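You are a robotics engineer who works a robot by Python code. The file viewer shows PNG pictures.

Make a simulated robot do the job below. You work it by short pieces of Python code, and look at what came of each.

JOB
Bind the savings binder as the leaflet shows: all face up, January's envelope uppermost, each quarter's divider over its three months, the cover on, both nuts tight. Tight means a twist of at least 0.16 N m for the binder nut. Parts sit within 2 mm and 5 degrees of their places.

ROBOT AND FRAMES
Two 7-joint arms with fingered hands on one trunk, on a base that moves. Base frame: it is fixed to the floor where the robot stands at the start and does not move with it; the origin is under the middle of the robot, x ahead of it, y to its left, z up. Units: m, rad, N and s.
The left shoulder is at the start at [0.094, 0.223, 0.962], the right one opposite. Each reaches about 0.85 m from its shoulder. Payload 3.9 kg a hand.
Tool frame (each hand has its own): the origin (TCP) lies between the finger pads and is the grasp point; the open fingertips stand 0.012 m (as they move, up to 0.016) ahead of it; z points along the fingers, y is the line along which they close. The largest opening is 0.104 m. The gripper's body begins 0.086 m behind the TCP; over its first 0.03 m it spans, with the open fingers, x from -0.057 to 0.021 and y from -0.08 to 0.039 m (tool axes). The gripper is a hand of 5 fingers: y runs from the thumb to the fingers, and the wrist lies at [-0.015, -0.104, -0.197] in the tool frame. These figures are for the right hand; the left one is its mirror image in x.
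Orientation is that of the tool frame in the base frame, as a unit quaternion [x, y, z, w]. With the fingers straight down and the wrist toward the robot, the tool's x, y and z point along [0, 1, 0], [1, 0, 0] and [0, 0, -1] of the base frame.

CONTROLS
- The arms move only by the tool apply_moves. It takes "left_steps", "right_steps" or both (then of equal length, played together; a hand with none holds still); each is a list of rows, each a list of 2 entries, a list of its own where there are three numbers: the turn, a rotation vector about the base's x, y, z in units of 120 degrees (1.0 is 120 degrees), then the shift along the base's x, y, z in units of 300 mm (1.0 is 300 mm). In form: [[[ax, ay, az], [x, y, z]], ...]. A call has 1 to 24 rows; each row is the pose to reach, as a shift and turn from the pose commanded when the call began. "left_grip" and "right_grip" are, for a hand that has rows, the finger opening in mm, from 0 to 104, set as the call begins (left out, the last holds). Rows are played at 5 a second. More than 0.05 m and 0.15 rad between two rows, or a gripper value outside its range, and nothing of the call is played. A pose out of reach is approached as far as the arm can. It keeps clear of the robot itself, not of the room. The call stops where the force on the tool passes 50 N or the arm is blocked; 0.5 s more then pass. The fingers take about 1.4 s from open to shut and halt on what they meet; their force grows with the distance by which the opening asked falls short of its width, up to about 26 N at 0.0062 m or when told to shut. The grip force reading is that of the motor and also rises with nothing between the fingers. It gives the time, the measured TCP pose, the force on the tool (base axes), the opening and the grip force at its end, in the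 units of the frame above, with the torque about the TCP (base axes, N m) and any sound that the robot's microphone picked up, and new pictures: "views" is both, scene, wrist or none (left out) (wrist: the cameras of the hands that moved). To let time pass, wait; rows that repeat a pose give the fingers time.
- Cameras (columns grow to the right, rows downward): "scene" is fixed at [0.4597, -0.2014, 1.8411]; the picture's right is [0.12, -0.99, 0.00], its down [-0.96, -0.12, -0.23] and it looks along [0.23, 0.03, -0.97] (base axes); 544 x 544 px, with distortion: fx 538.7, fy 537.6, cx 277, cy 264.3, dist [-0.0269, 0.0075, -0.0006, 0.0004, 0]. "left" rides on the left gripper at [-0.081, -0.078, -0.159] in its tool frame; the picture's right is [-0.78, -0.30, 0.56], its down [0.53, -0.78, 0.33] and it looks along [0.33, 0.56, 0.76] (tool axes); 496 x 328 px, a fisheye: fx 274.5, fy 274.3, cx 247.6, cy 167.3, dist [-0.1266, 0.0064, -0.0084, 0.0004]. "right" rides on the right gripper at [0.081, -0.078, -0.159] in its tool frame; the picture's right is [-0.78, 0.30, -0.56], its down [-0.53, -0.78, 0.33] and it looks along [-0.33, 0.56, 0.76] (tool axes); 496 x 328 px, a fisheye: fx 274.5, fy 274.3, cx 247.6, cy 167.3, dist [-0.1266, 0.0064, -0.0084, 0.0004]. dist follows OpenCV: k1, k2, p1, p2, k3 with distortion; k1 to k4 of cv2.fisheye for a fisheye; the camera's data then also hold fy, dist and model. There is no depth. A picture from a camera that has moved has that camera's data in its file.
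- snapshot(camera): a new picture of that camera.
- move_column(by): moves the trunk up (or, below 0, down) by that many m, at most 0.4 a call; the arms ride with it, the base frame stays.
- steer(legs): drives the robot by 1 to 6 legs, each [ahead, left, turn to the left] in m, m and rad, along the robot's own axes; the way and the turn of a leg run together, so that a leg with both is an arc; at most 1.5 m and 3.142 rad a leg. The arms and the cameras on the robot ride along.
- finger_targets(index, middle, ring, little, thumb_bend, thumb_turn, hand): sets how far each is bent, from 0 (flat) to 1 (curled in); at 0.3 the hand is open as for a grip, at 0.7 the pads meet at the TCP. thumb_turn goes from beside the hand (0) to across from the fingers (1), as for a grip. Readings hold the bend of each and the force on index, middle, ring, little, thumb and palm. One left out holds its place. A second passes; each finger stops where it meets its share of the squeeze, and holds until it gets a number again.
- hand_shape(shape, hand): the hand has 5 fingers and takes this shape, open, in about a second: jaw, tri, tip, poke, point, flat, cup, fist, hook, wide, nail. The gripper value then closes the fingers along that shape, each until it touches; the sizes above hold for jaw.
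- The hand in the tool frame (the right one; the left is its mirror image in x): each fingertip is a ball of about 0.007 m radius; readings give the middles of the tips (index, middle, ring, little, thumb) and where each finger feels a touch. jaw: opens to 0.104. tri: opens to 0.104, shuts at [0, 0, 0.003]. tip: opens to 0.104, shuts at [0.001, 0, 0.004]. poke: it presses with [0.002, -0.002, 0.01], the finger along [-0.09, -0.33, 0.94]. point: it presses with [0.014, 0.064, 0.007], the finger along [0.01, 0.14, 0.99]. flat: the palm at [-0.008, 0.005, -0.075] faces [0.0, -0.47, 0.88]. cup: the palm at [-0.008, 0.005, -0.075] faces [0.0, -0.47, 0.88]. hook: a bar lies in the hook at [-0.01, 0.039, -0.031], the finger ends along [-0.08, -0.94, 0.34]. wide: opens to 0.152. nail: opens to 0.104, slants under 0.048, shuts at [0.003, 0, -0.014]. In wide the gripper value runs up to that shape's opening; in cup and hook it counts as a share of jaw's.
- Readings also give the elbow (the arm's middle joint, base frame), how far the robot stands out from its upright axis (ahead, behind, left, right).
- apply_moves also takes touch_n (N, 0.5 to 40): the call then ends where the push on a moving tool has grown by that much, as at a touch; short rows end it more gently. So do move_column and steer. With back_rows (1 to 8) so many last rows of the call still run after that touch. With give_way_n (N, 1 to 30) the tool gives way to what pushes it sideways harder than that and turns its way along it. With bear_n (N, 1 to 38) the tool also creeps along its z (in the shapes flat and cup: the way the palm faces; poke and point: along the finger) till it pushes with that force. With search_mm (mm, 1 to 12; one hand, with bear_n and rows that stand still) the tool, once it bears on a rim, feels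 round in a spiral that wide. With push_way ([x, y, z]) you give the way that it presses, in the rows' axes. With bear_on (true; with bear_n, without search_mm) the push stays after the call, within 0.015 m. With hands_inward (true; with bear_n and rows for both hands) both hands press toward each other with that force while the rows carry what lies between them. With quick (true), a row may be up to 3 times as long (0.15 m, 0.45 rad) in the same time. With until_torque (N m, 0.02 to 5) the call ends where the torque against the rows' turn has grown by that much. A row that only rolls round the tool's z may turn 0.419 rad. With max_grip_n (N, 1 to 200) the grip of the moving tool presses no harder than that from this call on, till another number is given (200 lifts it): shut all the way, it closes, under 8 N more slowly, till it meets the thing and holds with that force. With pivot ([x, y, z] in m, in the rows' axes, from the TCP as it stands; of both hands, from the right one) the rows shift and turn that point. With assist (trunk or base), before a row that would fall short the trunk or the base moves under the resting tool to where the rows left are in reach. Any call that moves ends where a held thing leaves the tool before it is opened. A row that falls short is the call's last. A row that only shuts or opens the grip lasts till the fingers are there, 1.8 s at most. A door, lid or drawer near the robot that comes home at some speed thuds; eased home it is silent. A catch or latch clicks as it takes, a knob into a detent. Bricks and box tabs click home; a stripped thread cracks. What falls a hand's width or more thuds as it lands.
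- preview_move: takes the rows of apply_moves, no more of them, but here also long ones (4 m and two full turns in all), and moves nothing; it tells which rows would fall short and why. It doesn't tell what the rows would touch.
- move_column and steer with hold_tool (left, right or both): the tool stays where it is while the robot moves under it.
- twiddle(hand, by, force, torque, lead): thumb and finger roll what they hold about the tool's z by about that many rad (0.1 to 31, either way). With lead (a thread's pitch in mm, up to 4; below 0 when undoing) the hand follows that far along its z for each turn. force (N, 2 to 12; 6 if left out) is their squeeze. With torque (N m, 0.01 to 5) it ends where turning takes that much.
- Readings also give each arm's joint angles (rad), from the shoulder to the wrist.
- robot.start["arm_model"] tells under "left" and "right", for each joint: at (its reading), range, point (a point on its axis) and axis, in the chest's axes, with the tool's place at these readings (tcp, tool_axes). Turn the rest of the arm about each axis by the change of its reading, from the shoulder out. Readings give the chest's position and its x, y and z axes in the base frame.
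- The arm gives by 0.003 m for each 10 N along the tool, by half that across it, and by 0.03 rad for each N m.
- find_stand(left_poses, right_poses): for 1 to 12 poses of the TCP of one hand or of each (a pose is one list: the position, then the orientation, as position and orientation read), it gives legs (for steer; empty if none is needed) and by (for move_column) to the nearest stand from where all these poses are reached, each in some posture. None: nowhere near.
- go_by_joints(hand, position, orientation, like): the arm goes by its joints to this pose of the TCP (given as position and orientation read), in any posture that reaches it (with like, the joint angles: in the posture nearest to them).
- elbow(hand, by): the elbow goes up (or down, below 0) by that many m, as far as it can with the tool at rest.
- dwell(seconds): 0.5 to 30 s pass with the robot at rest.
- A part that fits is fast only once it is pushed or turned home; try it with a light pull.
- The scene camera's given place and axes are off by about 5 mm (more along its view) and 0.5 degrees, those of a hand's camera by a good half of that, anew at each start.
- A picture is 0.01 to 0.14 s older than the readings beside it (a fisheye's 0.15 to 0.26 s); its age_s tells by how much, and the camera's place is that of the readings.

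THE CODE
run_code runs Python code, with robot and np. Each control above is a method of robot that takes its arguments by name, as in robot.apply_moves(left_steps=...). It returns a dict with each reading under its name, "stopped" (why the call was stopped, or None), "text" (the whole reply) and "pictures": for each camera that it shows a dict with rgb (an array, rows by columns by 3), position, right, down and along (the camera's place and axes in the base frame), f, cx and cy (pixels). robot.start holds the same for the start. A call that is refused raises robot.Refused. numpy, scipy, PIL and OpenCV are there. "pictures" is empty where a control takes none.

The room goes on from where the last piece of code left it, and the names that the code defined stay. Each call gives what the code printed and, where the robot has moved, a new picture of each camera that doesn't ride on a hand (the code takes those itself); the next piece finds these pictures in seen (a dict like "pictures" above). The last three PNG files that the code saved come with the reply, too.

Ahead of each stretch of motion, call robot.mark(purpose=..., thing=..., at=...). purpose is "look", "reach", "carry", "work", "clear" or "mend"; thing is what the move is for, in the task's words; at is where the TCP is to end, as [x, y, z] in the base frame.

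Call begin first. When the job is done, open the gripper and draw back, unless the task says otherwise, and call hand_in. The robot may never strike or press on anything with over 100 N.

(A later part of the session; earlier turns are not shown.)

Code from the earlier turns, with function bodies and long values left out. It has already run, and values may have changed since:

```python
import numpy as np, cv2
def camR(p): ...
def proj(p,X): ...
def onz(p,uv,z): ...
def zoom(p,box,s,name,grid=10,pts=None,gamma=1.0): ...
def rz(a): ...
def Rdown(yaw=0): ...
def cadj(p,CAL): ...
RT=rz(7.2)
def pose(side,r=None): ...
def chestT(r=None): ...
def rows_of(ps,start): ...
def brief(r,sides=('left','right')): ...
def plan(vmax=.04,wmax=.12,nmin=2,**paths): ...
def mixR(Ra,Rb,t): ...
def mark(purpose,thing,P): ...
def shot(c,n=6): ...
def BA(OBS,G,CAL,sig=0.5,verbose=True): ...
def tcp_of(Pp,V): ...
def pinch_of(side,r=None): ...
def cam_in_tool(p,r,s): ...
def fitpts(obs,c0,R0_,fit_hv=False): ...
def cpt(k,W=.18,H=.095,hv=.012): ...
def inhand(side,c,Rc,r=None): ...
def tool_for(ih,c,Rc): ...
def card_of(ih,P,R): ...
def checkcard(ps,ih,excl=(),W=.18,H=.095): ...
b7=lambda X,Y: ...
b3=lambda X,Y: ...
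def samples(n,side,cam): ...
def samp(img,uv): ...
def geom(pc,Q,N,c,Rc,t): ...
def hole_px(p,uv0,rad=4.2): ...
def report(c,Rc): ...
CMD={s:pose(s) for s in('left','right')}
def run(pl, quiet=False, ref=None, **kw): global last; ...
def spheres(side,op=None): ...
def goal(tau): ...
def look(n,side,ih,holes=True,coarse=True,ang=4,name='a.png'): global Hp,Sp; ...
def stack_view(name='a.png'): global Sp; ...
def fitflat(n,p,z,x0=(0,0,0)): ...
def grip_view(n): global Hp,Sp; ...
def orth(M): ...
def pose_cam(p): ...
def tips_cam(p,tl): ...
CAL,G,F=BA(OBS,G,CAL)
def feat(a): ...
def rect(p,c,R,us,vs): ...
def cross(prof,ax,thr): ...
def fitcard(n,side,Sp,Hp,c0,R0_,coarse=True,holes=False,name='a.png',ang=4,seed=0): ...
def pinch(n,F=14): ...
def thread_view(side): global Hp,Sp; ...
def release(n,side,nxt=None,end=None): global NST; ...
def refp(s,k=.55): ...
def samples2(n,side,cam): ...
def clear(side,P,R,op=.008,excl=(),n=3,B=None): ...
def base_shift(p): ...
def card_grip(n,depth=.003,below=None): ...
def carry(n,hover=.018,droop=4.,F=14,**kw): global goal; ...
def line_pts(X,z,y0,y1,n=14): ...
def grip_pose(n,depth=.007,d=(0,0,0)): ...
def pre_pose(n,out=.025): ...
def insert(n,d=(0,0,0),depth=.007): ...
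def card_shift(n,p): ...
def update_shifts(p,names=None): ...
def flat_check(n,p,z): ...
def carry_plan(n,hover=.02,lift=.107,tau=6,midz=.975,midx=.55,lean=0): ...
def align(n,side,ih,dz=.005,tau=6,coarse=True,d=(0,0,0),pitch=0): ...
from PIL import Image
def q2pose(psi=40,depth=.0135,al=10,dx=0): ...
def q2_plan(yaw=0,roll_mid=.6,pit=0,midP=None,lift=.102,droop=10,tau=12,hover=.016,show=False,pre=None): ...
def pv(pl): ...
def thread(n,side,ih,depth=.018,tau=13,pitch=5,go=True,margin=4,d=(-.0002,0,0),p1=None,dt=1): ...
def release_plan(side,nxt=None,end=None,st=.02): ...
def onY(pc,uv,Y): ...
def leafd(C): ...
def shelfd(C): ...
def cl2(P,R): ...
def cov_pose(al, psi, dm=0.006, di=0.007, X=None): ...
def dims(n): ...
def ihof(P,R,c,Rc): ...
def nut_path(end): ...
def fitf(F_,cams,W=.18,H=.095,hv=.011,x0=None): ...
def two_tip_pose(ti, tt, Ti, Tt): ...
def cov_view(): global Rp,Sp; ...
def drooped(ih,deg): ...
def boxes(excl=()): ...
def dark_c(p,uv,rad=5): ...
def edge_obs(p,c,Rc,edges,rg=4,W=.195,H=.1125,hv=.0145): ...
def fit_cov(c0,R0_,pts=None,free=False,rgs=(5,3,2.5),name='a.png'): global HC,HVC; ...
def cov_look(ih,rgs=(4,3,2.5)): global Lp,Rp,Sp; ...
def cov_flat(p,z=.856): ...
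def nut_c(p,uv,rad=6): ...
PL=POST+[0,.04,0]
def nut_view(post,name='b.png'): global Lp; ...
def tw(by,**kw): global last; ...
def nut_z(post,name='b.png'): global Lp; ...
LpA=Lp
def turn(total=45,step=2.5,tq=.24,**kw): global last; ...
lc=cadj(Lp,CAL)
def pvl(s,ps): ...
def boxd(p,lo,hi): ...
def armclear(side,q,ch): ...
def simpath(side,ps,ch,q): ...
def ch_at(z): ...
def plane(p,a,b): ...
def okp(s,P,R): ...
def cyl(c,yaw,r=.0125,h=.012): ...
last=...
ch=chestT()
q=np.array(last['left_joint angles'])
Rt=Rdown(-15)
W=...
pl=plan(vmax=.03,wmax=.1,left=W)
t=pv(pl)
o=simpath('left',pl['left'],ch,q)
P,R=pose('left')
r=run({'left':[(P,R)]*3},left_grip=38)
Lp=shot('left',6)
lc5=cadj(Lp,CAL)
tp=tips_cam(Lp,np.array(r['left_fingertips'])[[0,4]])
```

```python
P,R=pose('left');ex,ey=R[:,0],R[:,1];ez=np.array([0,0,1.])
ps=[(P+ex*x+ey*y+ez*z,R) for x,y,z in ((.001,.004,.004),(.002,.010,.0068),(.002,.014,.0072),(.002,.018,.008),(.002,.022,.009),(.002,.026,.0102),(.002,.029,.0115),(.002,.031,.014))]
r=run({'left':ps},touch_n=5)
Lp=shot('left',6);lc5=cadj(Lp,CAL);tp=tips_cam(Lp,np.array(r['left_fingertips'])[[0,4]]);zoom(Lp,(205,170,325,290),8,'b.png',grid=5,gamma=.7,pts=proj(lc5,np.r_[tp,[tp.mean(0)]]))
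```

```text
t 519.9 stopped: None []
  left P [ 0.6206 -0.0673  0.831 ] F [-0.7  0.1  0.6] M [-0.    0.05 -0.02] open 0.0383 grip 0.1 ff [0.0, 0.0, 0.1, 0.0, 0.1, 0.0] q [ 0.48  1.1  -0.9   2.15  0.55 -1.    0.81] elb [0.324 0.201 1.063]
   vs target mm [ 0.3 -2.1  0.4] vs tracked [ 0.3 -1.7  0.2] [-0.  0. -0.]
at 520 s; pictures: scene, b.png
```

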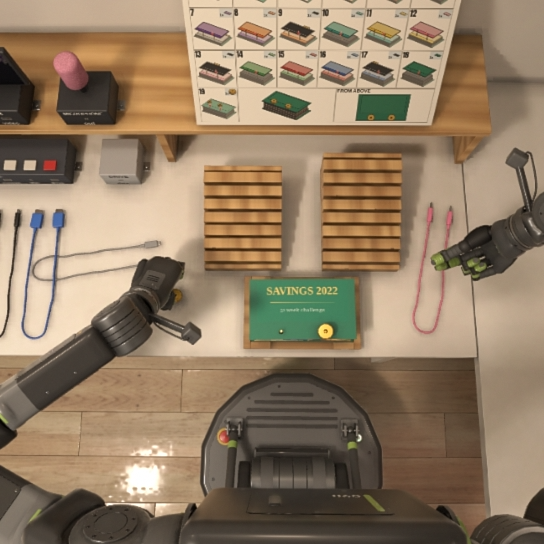

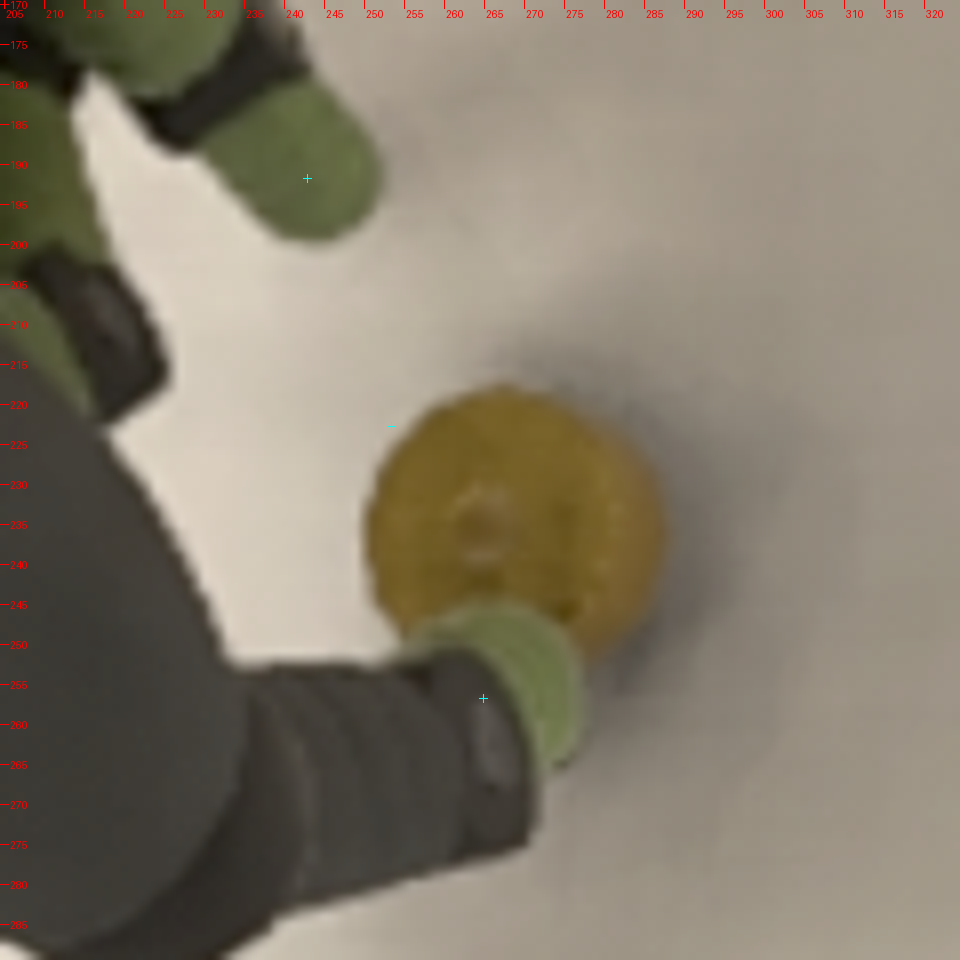

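```python
Lp=shot('left',20);lc5=cadj(Lp,CAL);Sp=shot('scene',20);Rp=shot('right',12)
a=zoom(Lp,(243,212,293,262),12,None,grid=5,gamma=.7)
b=zoom(LpA,(225,195,275,245),12,None,grid=5,gamma=.7)
Image.fromarray(np.hstack([np.array(a),np.array(b)])).save('b.png')
a=zoom(Sp,(163,282,193,312),18,None,grid=5);b=zoom(Sp,(310,316,340,346),18,None,grid=5)
Image.fromarray(np.hstack([np.array(a),np.array(b)])).save('a.png')
zoom(Sp,(195,80,300,128),10,'c.png',grid=0)
print(RT.T@onz(lc5,np.array([264.8,235.]),.8135)[0])
```

```text
[ 0.61382429 -0.06189696  0.8135    ]
at 520 s; pictures: b.png, a.png, c.png
```

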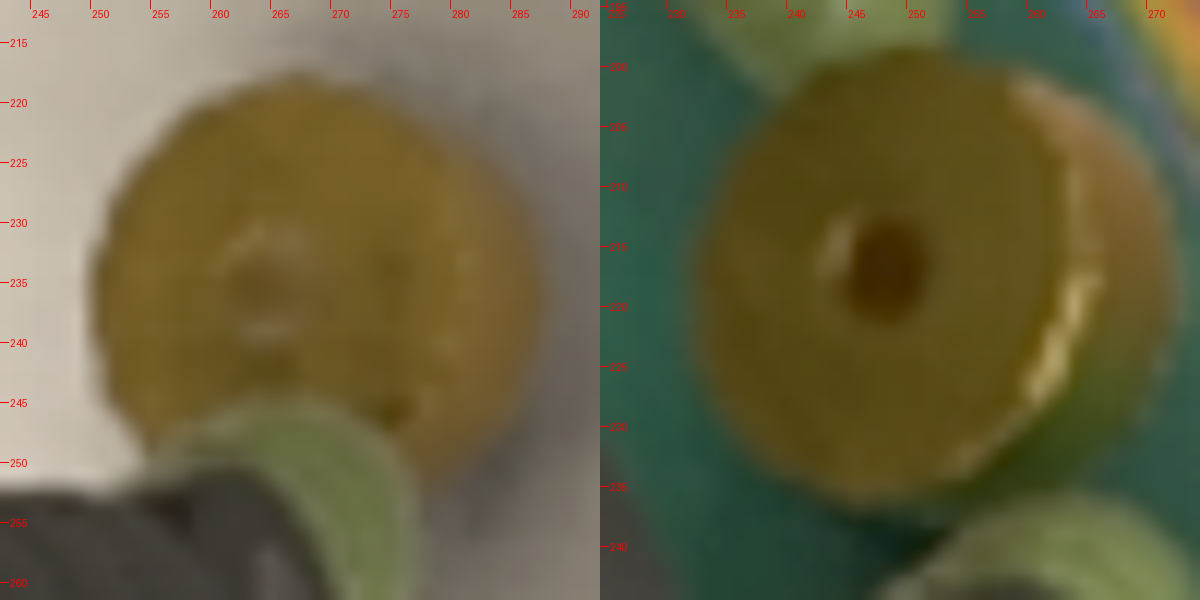

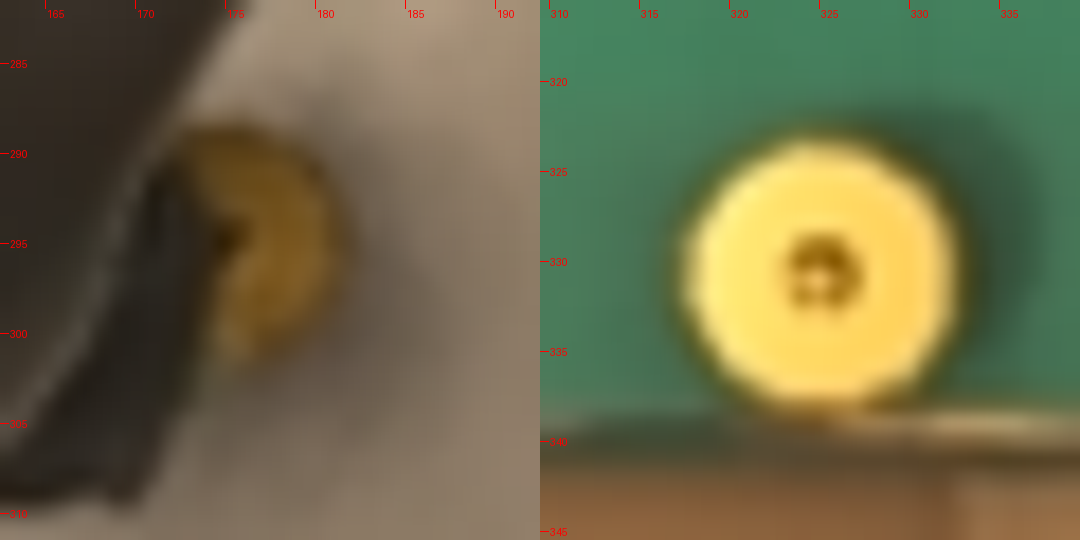

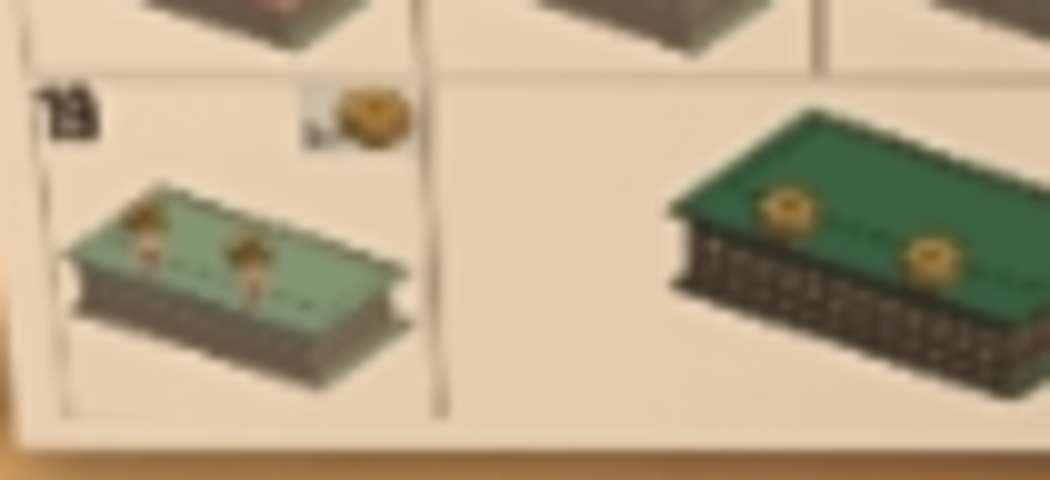

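```python
r=robot.hand_shape(shape='tri',hand='left');last=r
P,R=pose('left');Pc_,Rc_=pose_cam(Lp);NB=np.array([.6138,-.0619])
Pt=np.r_[NB,.8235]-R[:,1]*.0013+(P-Pc_)*[.5,.5,0]
r=run({'left':[(P+(Pt-P)*[k,k,kz],R) for k,kz in ((.3,0),(.65,.1),(.9,.4),(1,.75),(1,1))]},left_grip=38);print(r['left_fingertips'])
def nut_in_tool(zt=.8135,name='b.png',guess=None):
    global Lp
    Lp=shot('left',10);plc=cadj(Lp,CAL);Pc_,Rc_=pose_cam(Lp);tl=np.array(last['left_fingertips'])[[0,1,4]];tp=tips_cam(Lp,tl)
    zoom(Lp,(210,175,305,270),10,name,grid=5,gamma=.7,pts=proj(plc,np.r_[tp,[RT@np.r_[Pc_[:2],zt]]]));return plc,Pc_,Rc_
plc,Pc_,Rc_=nut_in_tool();print(Pc_,pose('left')[0])
```

```text
t 522.6 stopped: None []
  left P [ 0.6134 -0.0623  0.8237] F [ 0.6 -0.5 -0.3] M [0.01 0.03 0.01] open 0.0382 grip 0.1 ff [0.0, 0.0, 0.1, 0.0, 0.0, 0.0] q [ 0.44  1.13 -0.9   2.16  0.53 -0.97  0.82] elb [0.317 0.205 1.066]
   vs target mm [0.9 0.4 0.2] vs tracked [ 1.  -1.5  0.2] [-0.  0. -0.]
[[-0.0078, 0.0236, 0.0043], [0.0084, 0.0253, 0.0038], [0.0251, -0.0074, -0.0558], [0.0365, -0.0075, -0.062], [0.0002, -0.0259, 0.0022]]
[ 0.6125194  -0.06027823  0.82337828] [ 0.61343203 -0.06227447  0.8237    ]
at 523 s; pictures: scene, b.png
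```

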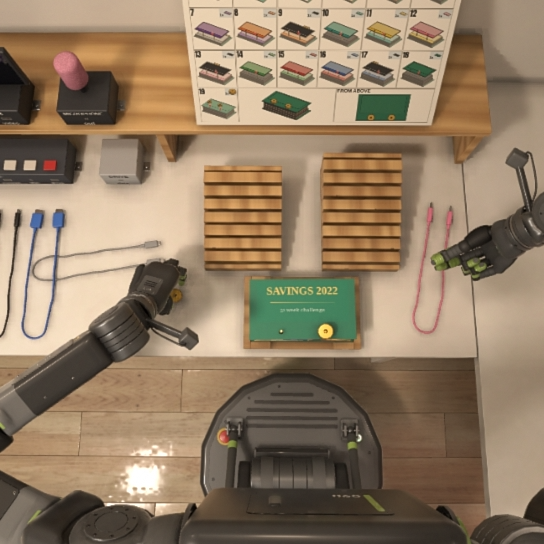

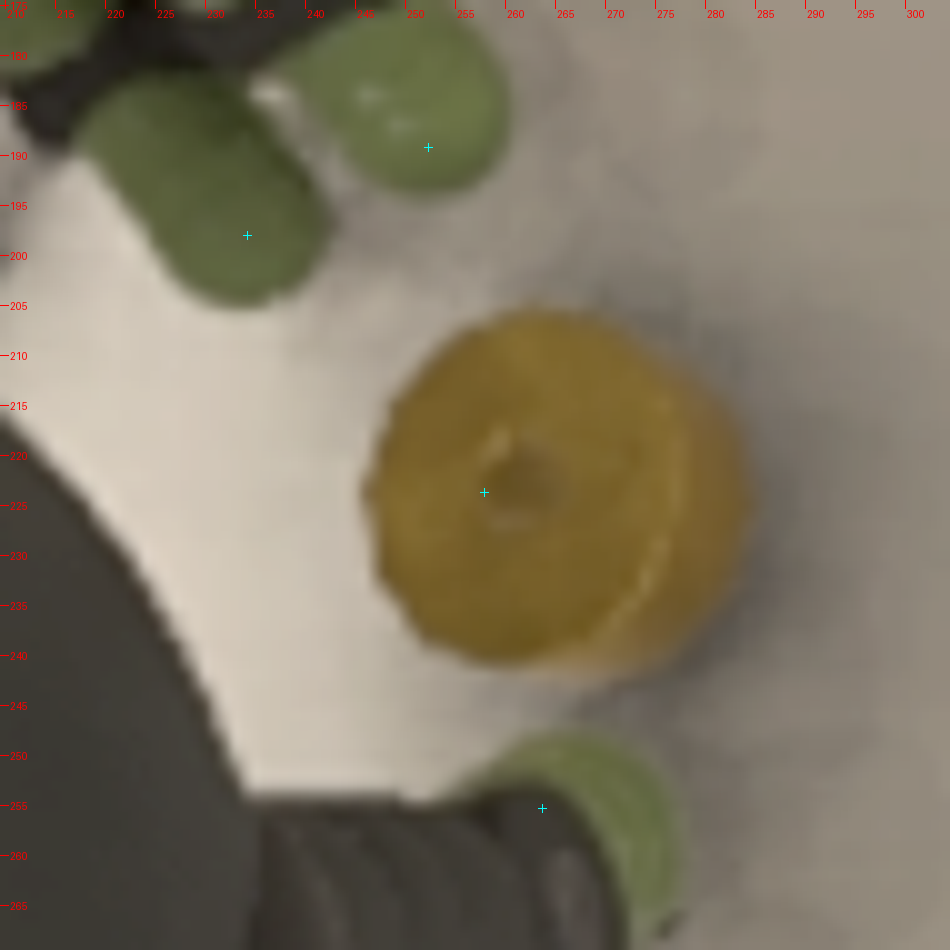

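```python
X=RT.T@onz(plc,np.array([261.5,223.2]),.8133)[0];d=Rc_.T@(X-Pc_);print('nut in tool',(d*1000).round(1))
P,R=pose('left');D=R@np.array([d[0],d[1]-.0008,0]);dz=P[2]-.8138
r=run({'left':[(P+D*k-[0,0,dz*kz],R) for k,kz in ((.7,.15),(1,.45),(1,.75),(1,.92),(1,1))]},touch_n=2.5)
plc,Pc_,Rc_=nut_in_tool(.8133);print(Pc_,pose('left')[0])
```

```text
nut in tool [-2.6 -0.9 10.1]
t 523.9 stopped: None []
  left P [ 0.6121 -0.0638  0.8144] F [-0.7 -0.1  0. ] M [-0.01  0.   -0.01] open 0.0383 grip 0.1 ff [0.0, 0.1, 0.1, 0.0, 0.0, 0.0] q [ 0.42  1.11 -0.91  2.14  0.5  -0.96  0.83] elb [0.316 0.199 1.062]
   vs target mm [1.  0.6 0.6] vs tracked [ 2.  -1.   0.8] [-0.  0. -0.]
[ 0.61131694 -0.06239285  0.81390445] [ 0.61212764 -0.0638232   0.8144    ]
at 524 s; pictures: scene, b.png
```

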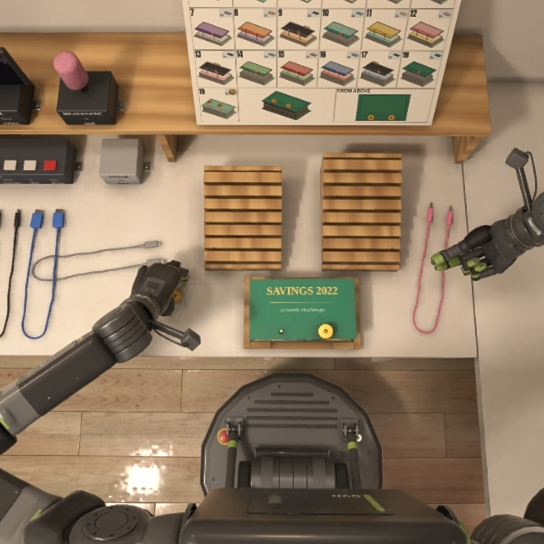

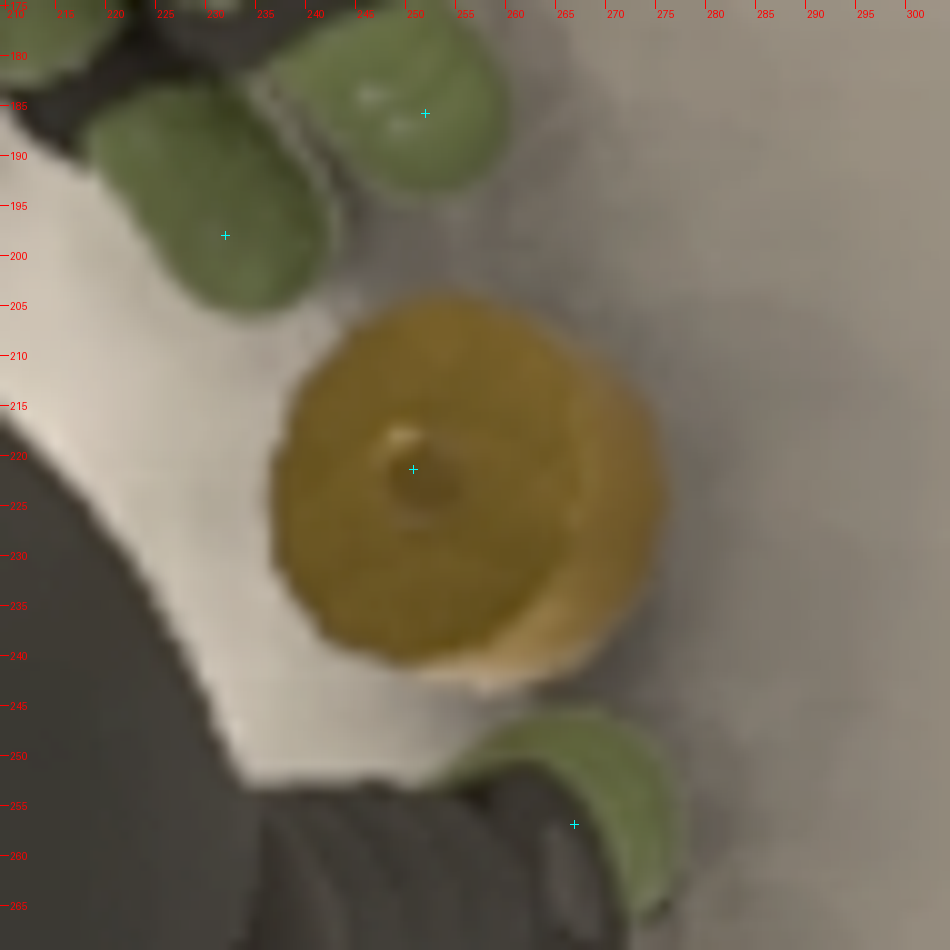

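```python
P,R=pose('left');P2=P-[0,0,.001]-R[:,1]*.0005
r=run({'left':[(P2,R)]*7},left_grip=0,max_grip_n=15);print(r['left_fingertips'],r.get('left_touch'))
plc,Pc_,Rc_=nut_in_tool(.8133);print(Pc_,pose('left')[0])
```

```text
t 525.8 stopped: None []
  left P [ 0.6121 -0.0643  0.8113] F [-0.3 -0.1  1.7] M [ 0.01  0.01 -0.02] open 0.0169 grip 15.2 ff [7.1, 7.6, 0.0, 0.1, 15.5, 0.0] q [ 0.42  1.11 -0.91  2.14  0.5  -0.96  0.83] elb [0.321 0.202 1.057]
   vs target mm [ 0.4 -0.6 -2.1] vs tracked [ 2.4 -1.6 -1.3] [-0.  0. -0.]
[[-0.0086, 0.0151, 0.004], [0.0104, 0.0127, 0.0042], [0.025, -0.0074, -0.0608], [0.0356, -0.0071, -0.0669], [-0.0002, -0.0182, 0.0028]] [[-0.0064, 0.0122, 0.004], [0.0065, 0.0102, 0.0044], None, None, [-0.0003, -0.0147, 0.0041]]
[ 0.6099695  -0.06296578  0.81164291] [ 0.61206497 -0.06431926  0.8113    ]
at 526 s; pictures: scene, b.png
```

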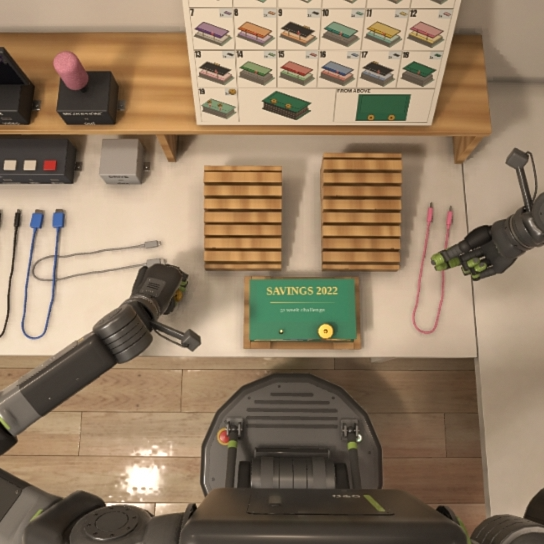

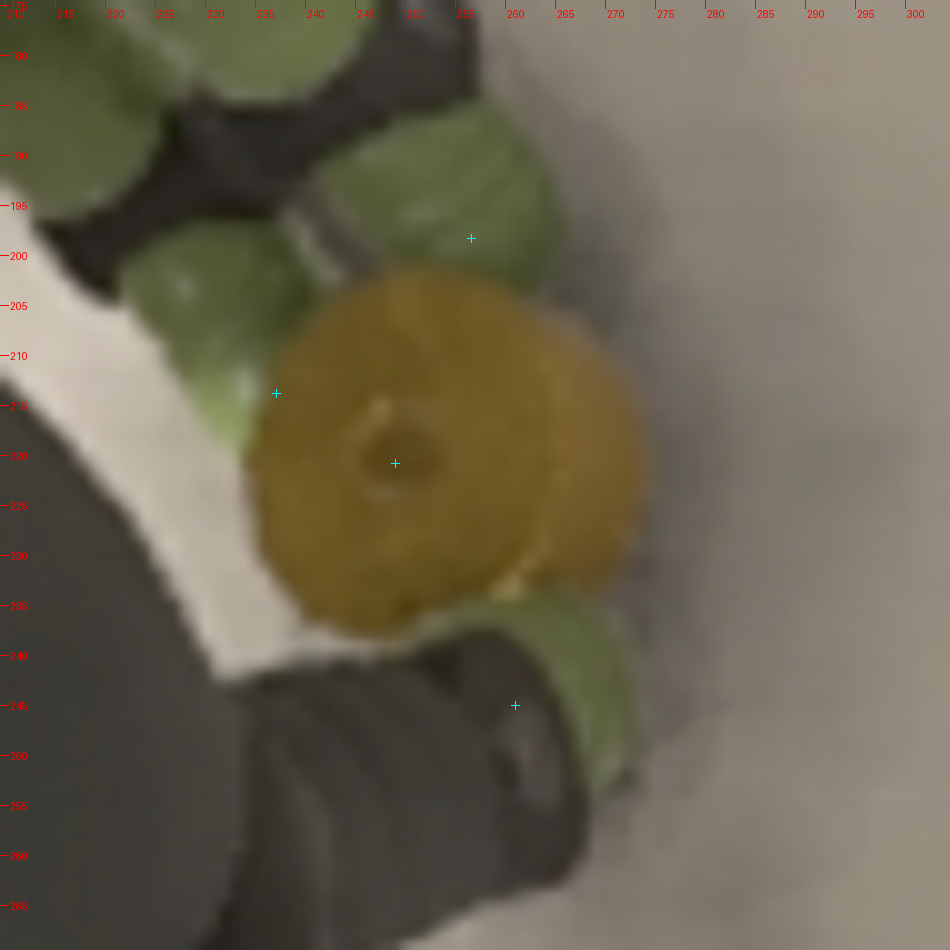

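```python
uv0=np.array([249.5,219.8]);X=np.array(onz(plc,uv0,Pc_[2]+.0015)).ravel();NC=camR(plc)@(X-plc['position']);nt=Rc_.T@(RT.T@X-Pc_);print('nut in tool',nt)
# reference from the picture in which the bare post and the right nut's hole are both seen
hA=nut_c(lc,(294,118),5);A=RT.T@onz(lc,hA,.869)[0];B=RT.T@onz(lc,np.array([263.6,220.6]),.866)[0];dAB=B-A;print(hA,A,B,dAB)
a=zoom(lc,(252,208,282,238),16,None,grid=5,gamma=.7,pts=[(263.6,220.6)]);b=zoom(lc,(279,103,309,133),16,None,grid=5,gamma=.7,pts=[hA]);Image.fromarray(np.hstack([np.array(a),np.array(b)])).save('a.png')
P,R=pose('left');Rt=Rdown(-45);Pt=np.r_[.5352,-.2675,.885]-Rt@np.r_[nt[:2],0]
pl=plan(vmax=.028,wmax=.12,left=[(P+[-.002,-.008,.035],mixR(R,Rt,.05)),(np.array([.58,-.14,.887]),mixR(R,Rt,.5)),(np.array([.543,-.24,.891]),Rt),(Pt,Rt)])
pl['left']=[(P+[0,0,.003],R),(P+[0,0,.009],R)]+pl['left'];t=pv(pl);print(t);print([p[0].round(3) for p in pl['left']])
if 'every' in t:
    mark('carry','second binder nut',PL+[0,0,.005])
    r=run(pl);print(r['left_fingertips'],r.get('left_touch'))
    Lp=shot('left',10);zoom(Lp,(215,95,325,260),6,'b.png',gamma=.7,pts=[uv0])
```

```text
nut in tool [-0.00051628  0.0006038  -0.00150271]
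[293.62621035 118.01836394] [ 0.53674549 -0.34852666  0.869     ] [ 0.53456995 -0.26751332  0.866     ] [-0.00217554  0.08101334 -0.003     ]
12 rows: every row is in reach
[array([ 0.612, -0.064,  0.814]), array([ 0.612, -0.064,  0.82 ]), array([ 0.611, -0.067,  0.832]), array([ 0.609, -0.075,  0.851]), array([ 0.601, -0.093,  0.868]), array([ 0.589, -0.119,  0.882]), array([ 0.577, -0.146,  0.888]), array([ 0.567, -0.174,  0.889]), array([ 0.556, -0.201,  0.89 ]), array([ 0.547, -0.227,  0.891]), array([ 0.54 , -0.249,  0.89 ]), array([ 0.535, -0.267,  0.885])]
t 529.4 stopped: None []
  left P [ 0.5354 -0.2655  0.8862] F [-0.1  0.2 -0.5] M [-0.03 -0.02 -0.02] open 0.0171 grip 14.5 ff [7.7, 8.8, 0.1, 0.1, 15.3, 0.0] q [ 0.67  0.67 -1.11  2.37  0.56 -1.38  0.62] elb [0.413 0.103 0.994]
   vs target mm [0.3 1.2 1.2] vs tracked [ 2.7 -0.4 -0.1] [-0.18 -0.18  0.01]
[[-0.0079, 0.0147, 0.004], [0.0104, 0.0127, 0.0042], [0.025, -0.0037, -0.067], [0.036, -0.0048, -0.0709], [0.0, -0.0188, 0.0035]] [[-0.0076, 0.0108, 0.0043], [0.007, 0.0088, 0.0041], None, None, [-0.0005, -0.0134, 0.0036]]
at 529 s; pictures: scene, a.png, b.png
```

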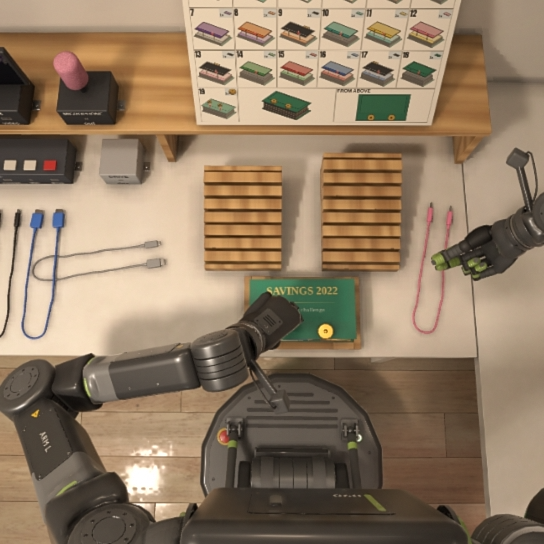

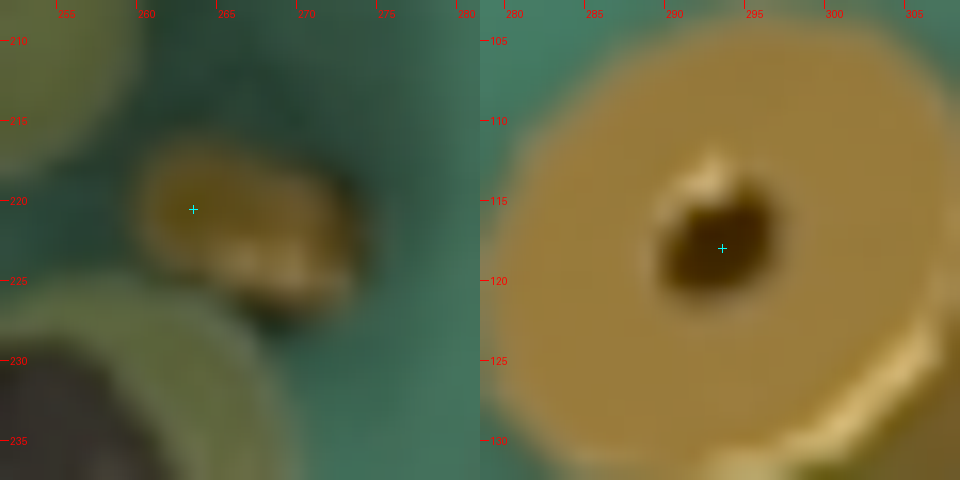

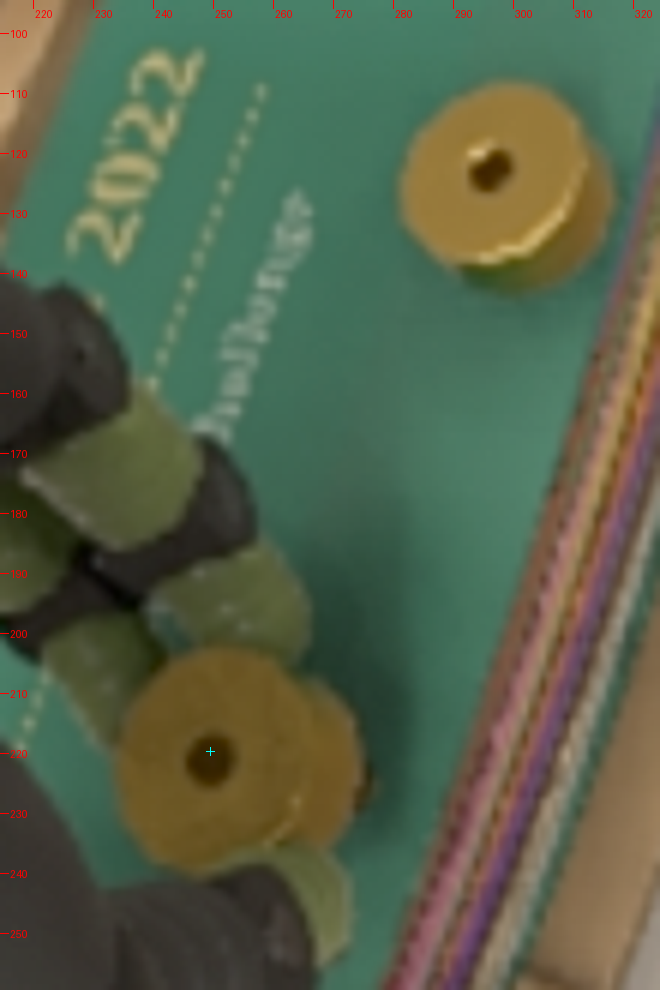

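```python
def off_post(p=None,name='b.png'):
    global Lp
    Lp=p or shot('left',10);plc=cadj(Lp,CAL);Pc_,Rc_=pose_cam(Lp)
    hA=nut_c(Lp,proj(plc,(RT@A)[None])[0],5);A2=RT.T@onz(plc,hA,.869)[0];B2=A2+dAB
    uv=nut_c(Lp,(249.5,221),6);Xn=RT.T@onz(plc,uv,Pc_[2]+.0015)[0]
    print('hole px',uv.round(2),'nut top - post tip mm',((Xn-B2)*1000).round(1),'cam P',Pc_.round(4),'read',pose('left')[0].round(4),'tilt',np.degrees(Rc_[:2,2]).round(2))
    zoom(Lp,(215,180,295,260),11,name,grid=5,gamma=.7,pts=proj(plc,np.array([B2,B2-[0,0,.0104],Xn,Xn-[0,0,.012]])@RT.T));return Xn-B2
o=off_post(Lp)
```

```text
hole px [249.6  221.22] nut top - post tip mm [ 0.4  2.2 20.7] cam P [ 0.5345 -0.2641  0.8852] read [ 0.5354 -0.2655  0.8862] tilt [-0.01 -0.14]
at 529 s; pictures: b.png
```

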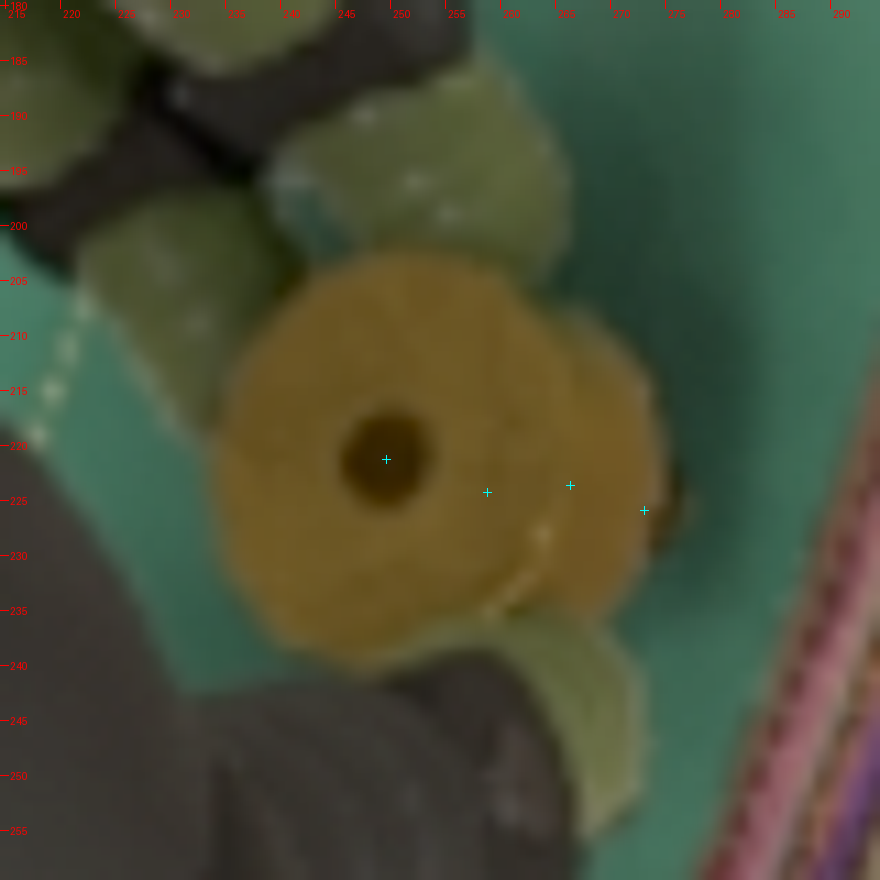

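```python
P,R=pose('left');d=np.array([-.0004,-.0022,0])
r=run({'left':[(P+d*.7+[0,0,-.002],R),(P+d+[0,0,-.0045],R),(P+d+[0,0,-.006],R)]},touch_n=3)
o=off_post()
```

```text
t 530.6 stopped: None []
  left P [ 0.5337 -0.2691  0.8793] F [-1.2  0.4 -0.6] M [0.04 0.02 0.  ] open 0.0171 grip 15.1 ff [7.5, 8.7, 0.0, 0.0, 15.3, 0.1] q [ 0.66  0.66 -1.12  2.36  0.54 -1.36  0.62] elb [0.411 0.104 0.99 ]
   vs target mm [-1.4 -1.4 -0.9] vs tracked [ 1.4 -1.8 -1. ] [-0.22 -0.07  0.01]
hole px [249.6  221.25] nut top - post tip mm [-1.5  1.3 14.5] cam P [ 0.534  -0.2672  0.879 ] read [ 0.5337 -0.2691  0.8793] tilt [ 0.04 -0.12]
at 531 s; pictures: scene, b.png
```

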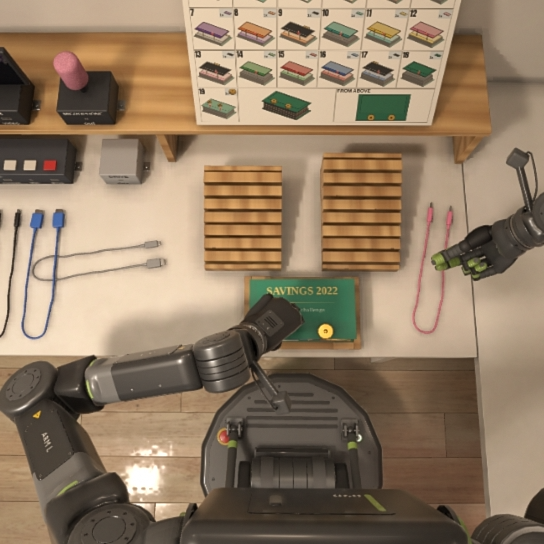

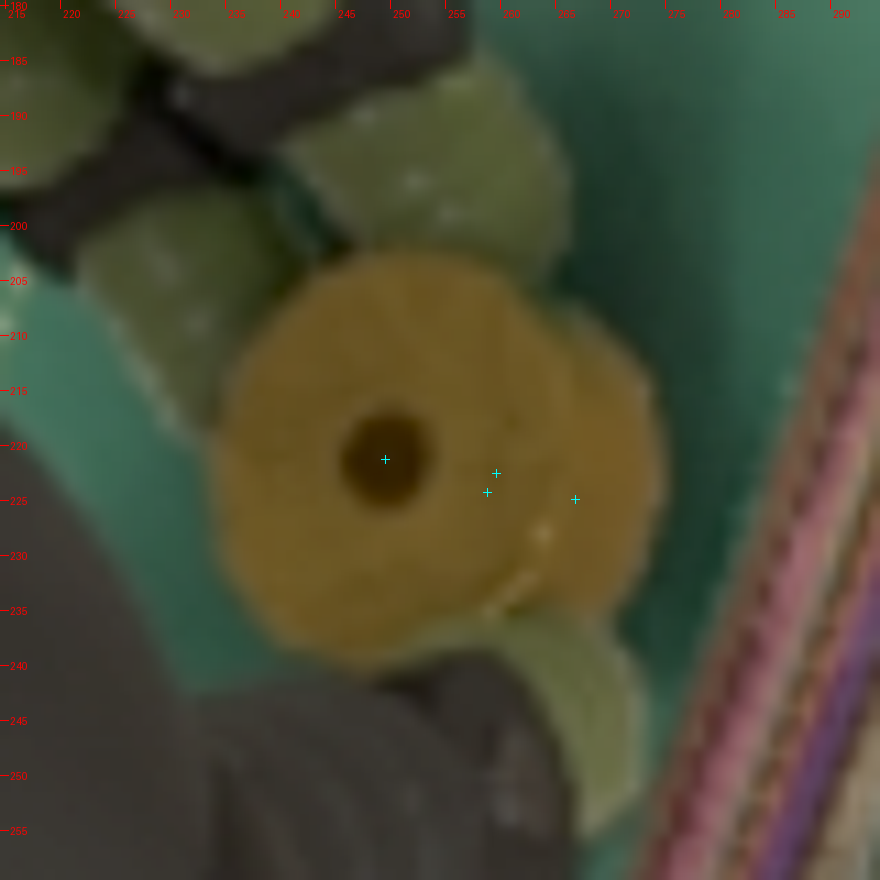

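```python
P,R=pose('left');d=np.array([.0012,-.0012,0])
r=run({'left':[(P+d+[0,0,-.0003],R),(P+d+[0,0,-.0007],R)]},touch_n=3)
o=off_post()
```

```text
t 531.2 stopped: None []
  left P [ 0.5328 -0.2686  0.8796] F [ 0.1  0.1 -0.1] M [-0.02 -0.02  0.01] open 0.0171 grip 15.0 ff [7.6, 8.9, 0.0, 0.1, 15.2, 0.0] q [ 0.66  0.66 -1.12  2.36  0.54 -1.36  0.62] elb [0.409 0.103 0.992]
   vs target mm [-2.   1.7  1. ] vs tracked [-0.7 -0.1  0. ] [-0.18 -0.18  0.01]
hole px [249.6  221.26] nut top - post tip mm [-1.2  1.4 14.5] cam P [ 0.5332 -0.2676  0.879 ] read [ 0.5328 -0.2686  0.8796] tilt [ 0.04 -0.21]
at 531 s; pictures: scene, b.png
```

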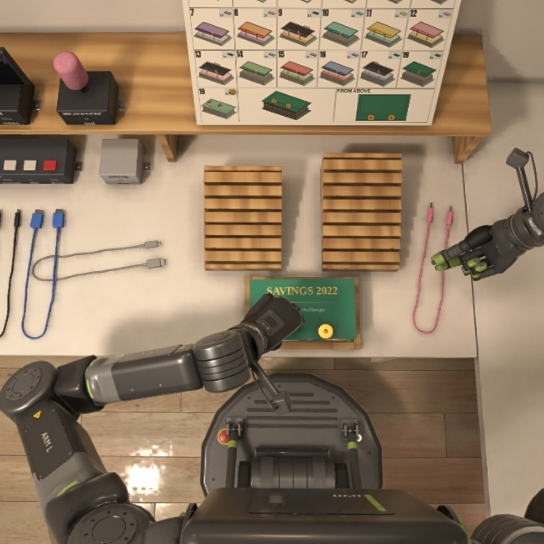

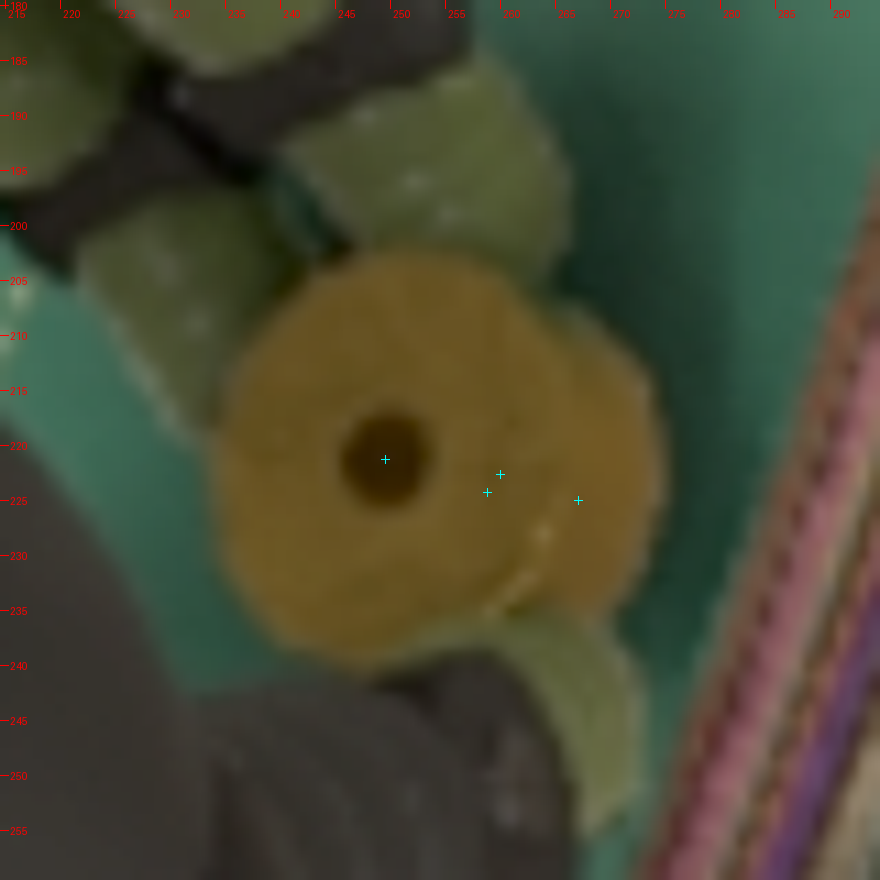

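```python
P,R=pose('left');d=np.array([.0006,-.0008,0])
r=run({'left':[(P+d+[0,0,-z],R) for z in np.arange(.0005,.0091,.0008)]},touch_n=3);print(r['left_fingertips'],r.get('left_touch'))
o=off_post()
```

```text
t 532.5 stopped: stopped in row 4 (left hand): the force on the tool changed by as much as was asked; the commanded pose now lies on the row's line, as far along as the tool got []
  left P [ 0.5354 -0.2682  0.8775] F [-0.6  0.4  0.6] M [-0.02  0.   -0.01] open 0.0175 grip 14.5 ff [7.6, 8.7, 0.0, 0.0, 15.6, 0.0] q [ 0.66  0.66 -1.12  2.35  0.54 -1.36  0.61] elb [0.412 0.104 0.994]
   vs target mm [2.  1.2 6.4] vs tracked [0. 0. 0.] [0. 0. 0.]
[[-0.0077, 0.0147, 0.0026], [0.0089, 0.0126, 0.0027], [0.025, -0.0037, -0.067], [0.036, -0.0048, -0.0709], [0.0, -0.0188, 0.0035]] [[-0.0072, 0.0109, 0.0033], [0.0067, 0.0081, 0.0028], None, None, [0.0004, -0.0141, 0.0037]]
hole px [249.69 221.54] nut top - post tip mm [ 0.3  0.6 12.6] cam P [ 0.5339 -0.267   0.8771] read [ 0.5354 -0.2682  0.8775] tilt [-0.03 -0.06]
at 533 s; pictures: scene, b.png
```

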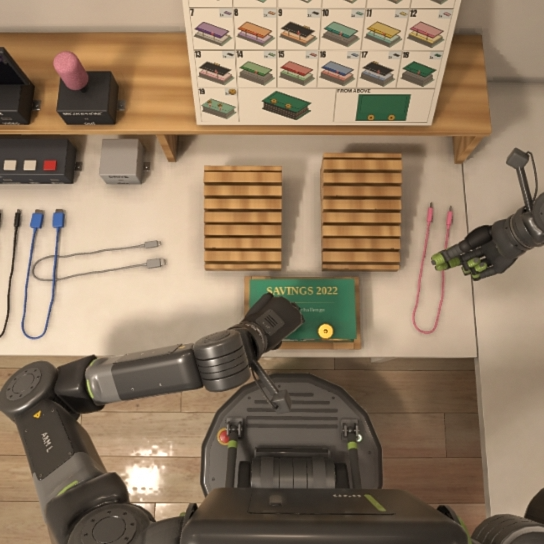

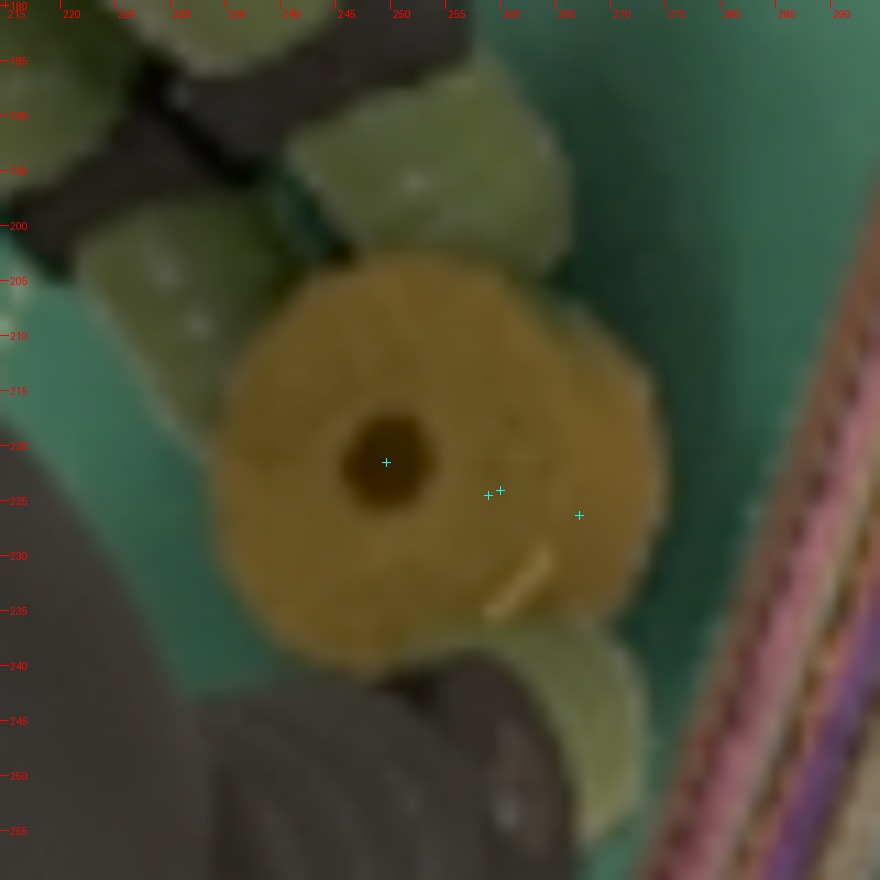

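```python
P,R=pose('left');mark('work','second binder nut',PL+[0,0,.005])
r=robot.apply_moves(left_steps=rows_of([(P,R)]*2,(P,R)),bear_n=4,search_mm=3);last=r;CMD['left']=pose('left');brief(r,('left',))
print([l for l in r['text'].split('\n') if not l.startswith(('left_','right_','chest','stands','trunk','robot x','time'))]);print('moved',((pose('left')[0]-P)*1000).round(1),r['left_fingertips'],r.get('left_touch'))
o=off_post()
```

```text
t 543.0 stopped: stopped in row 2 (left hand): it sank and bears again, or is held from two sides; the commanded pose is now the measured one []
  left P [ 0.5385 -0.2693  0.8719] F [-0.3  0.   0.2] M [0.   0.02 0.02] open 0.0159 grip 15.2 ff [6.9, 7.6, 0.1, 0.0, 14.8, 0.0] q [ 0.65  0.65 -1.12  2.33  0.54 -1.36  0.6 ] elb [0.415 0.1   0.987]
["left joints allow a turn about the tool's z of: [4.014, -0.873]", 'the left tool went since the first touch: [0.003, 0.0, -0.0056]', 'stopped in row 2 (left hand): it sank and bears again, or is held from two sides; the commanded pose is now the measured one']
moved [ 3.1 -1.1 -5.6] [[-0.0078, 0.0145, 0.0049], [0.0089, 0.0126, 0.0027], [0.025, -0.0037, -0.067], [0.036, -0.0048, -0.0709], [0.0, -0.0188, 0.0035]] [[-0.0077, 0.01, 0.0035], [0.0062, 0.0087, 0.0036], None, None, [-0.0002, -0.0143, 0.0027]]
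hole px [251.   220.78] nut top - post tip mm [1.3 0.2 8.5] cam P [ 0.5378 -0.2678  0.873 ] read [ 0.5385 -0.2693  0.8719] tilt [-0.47  0.33]
at 543 s; pictures: scene, b.png
```

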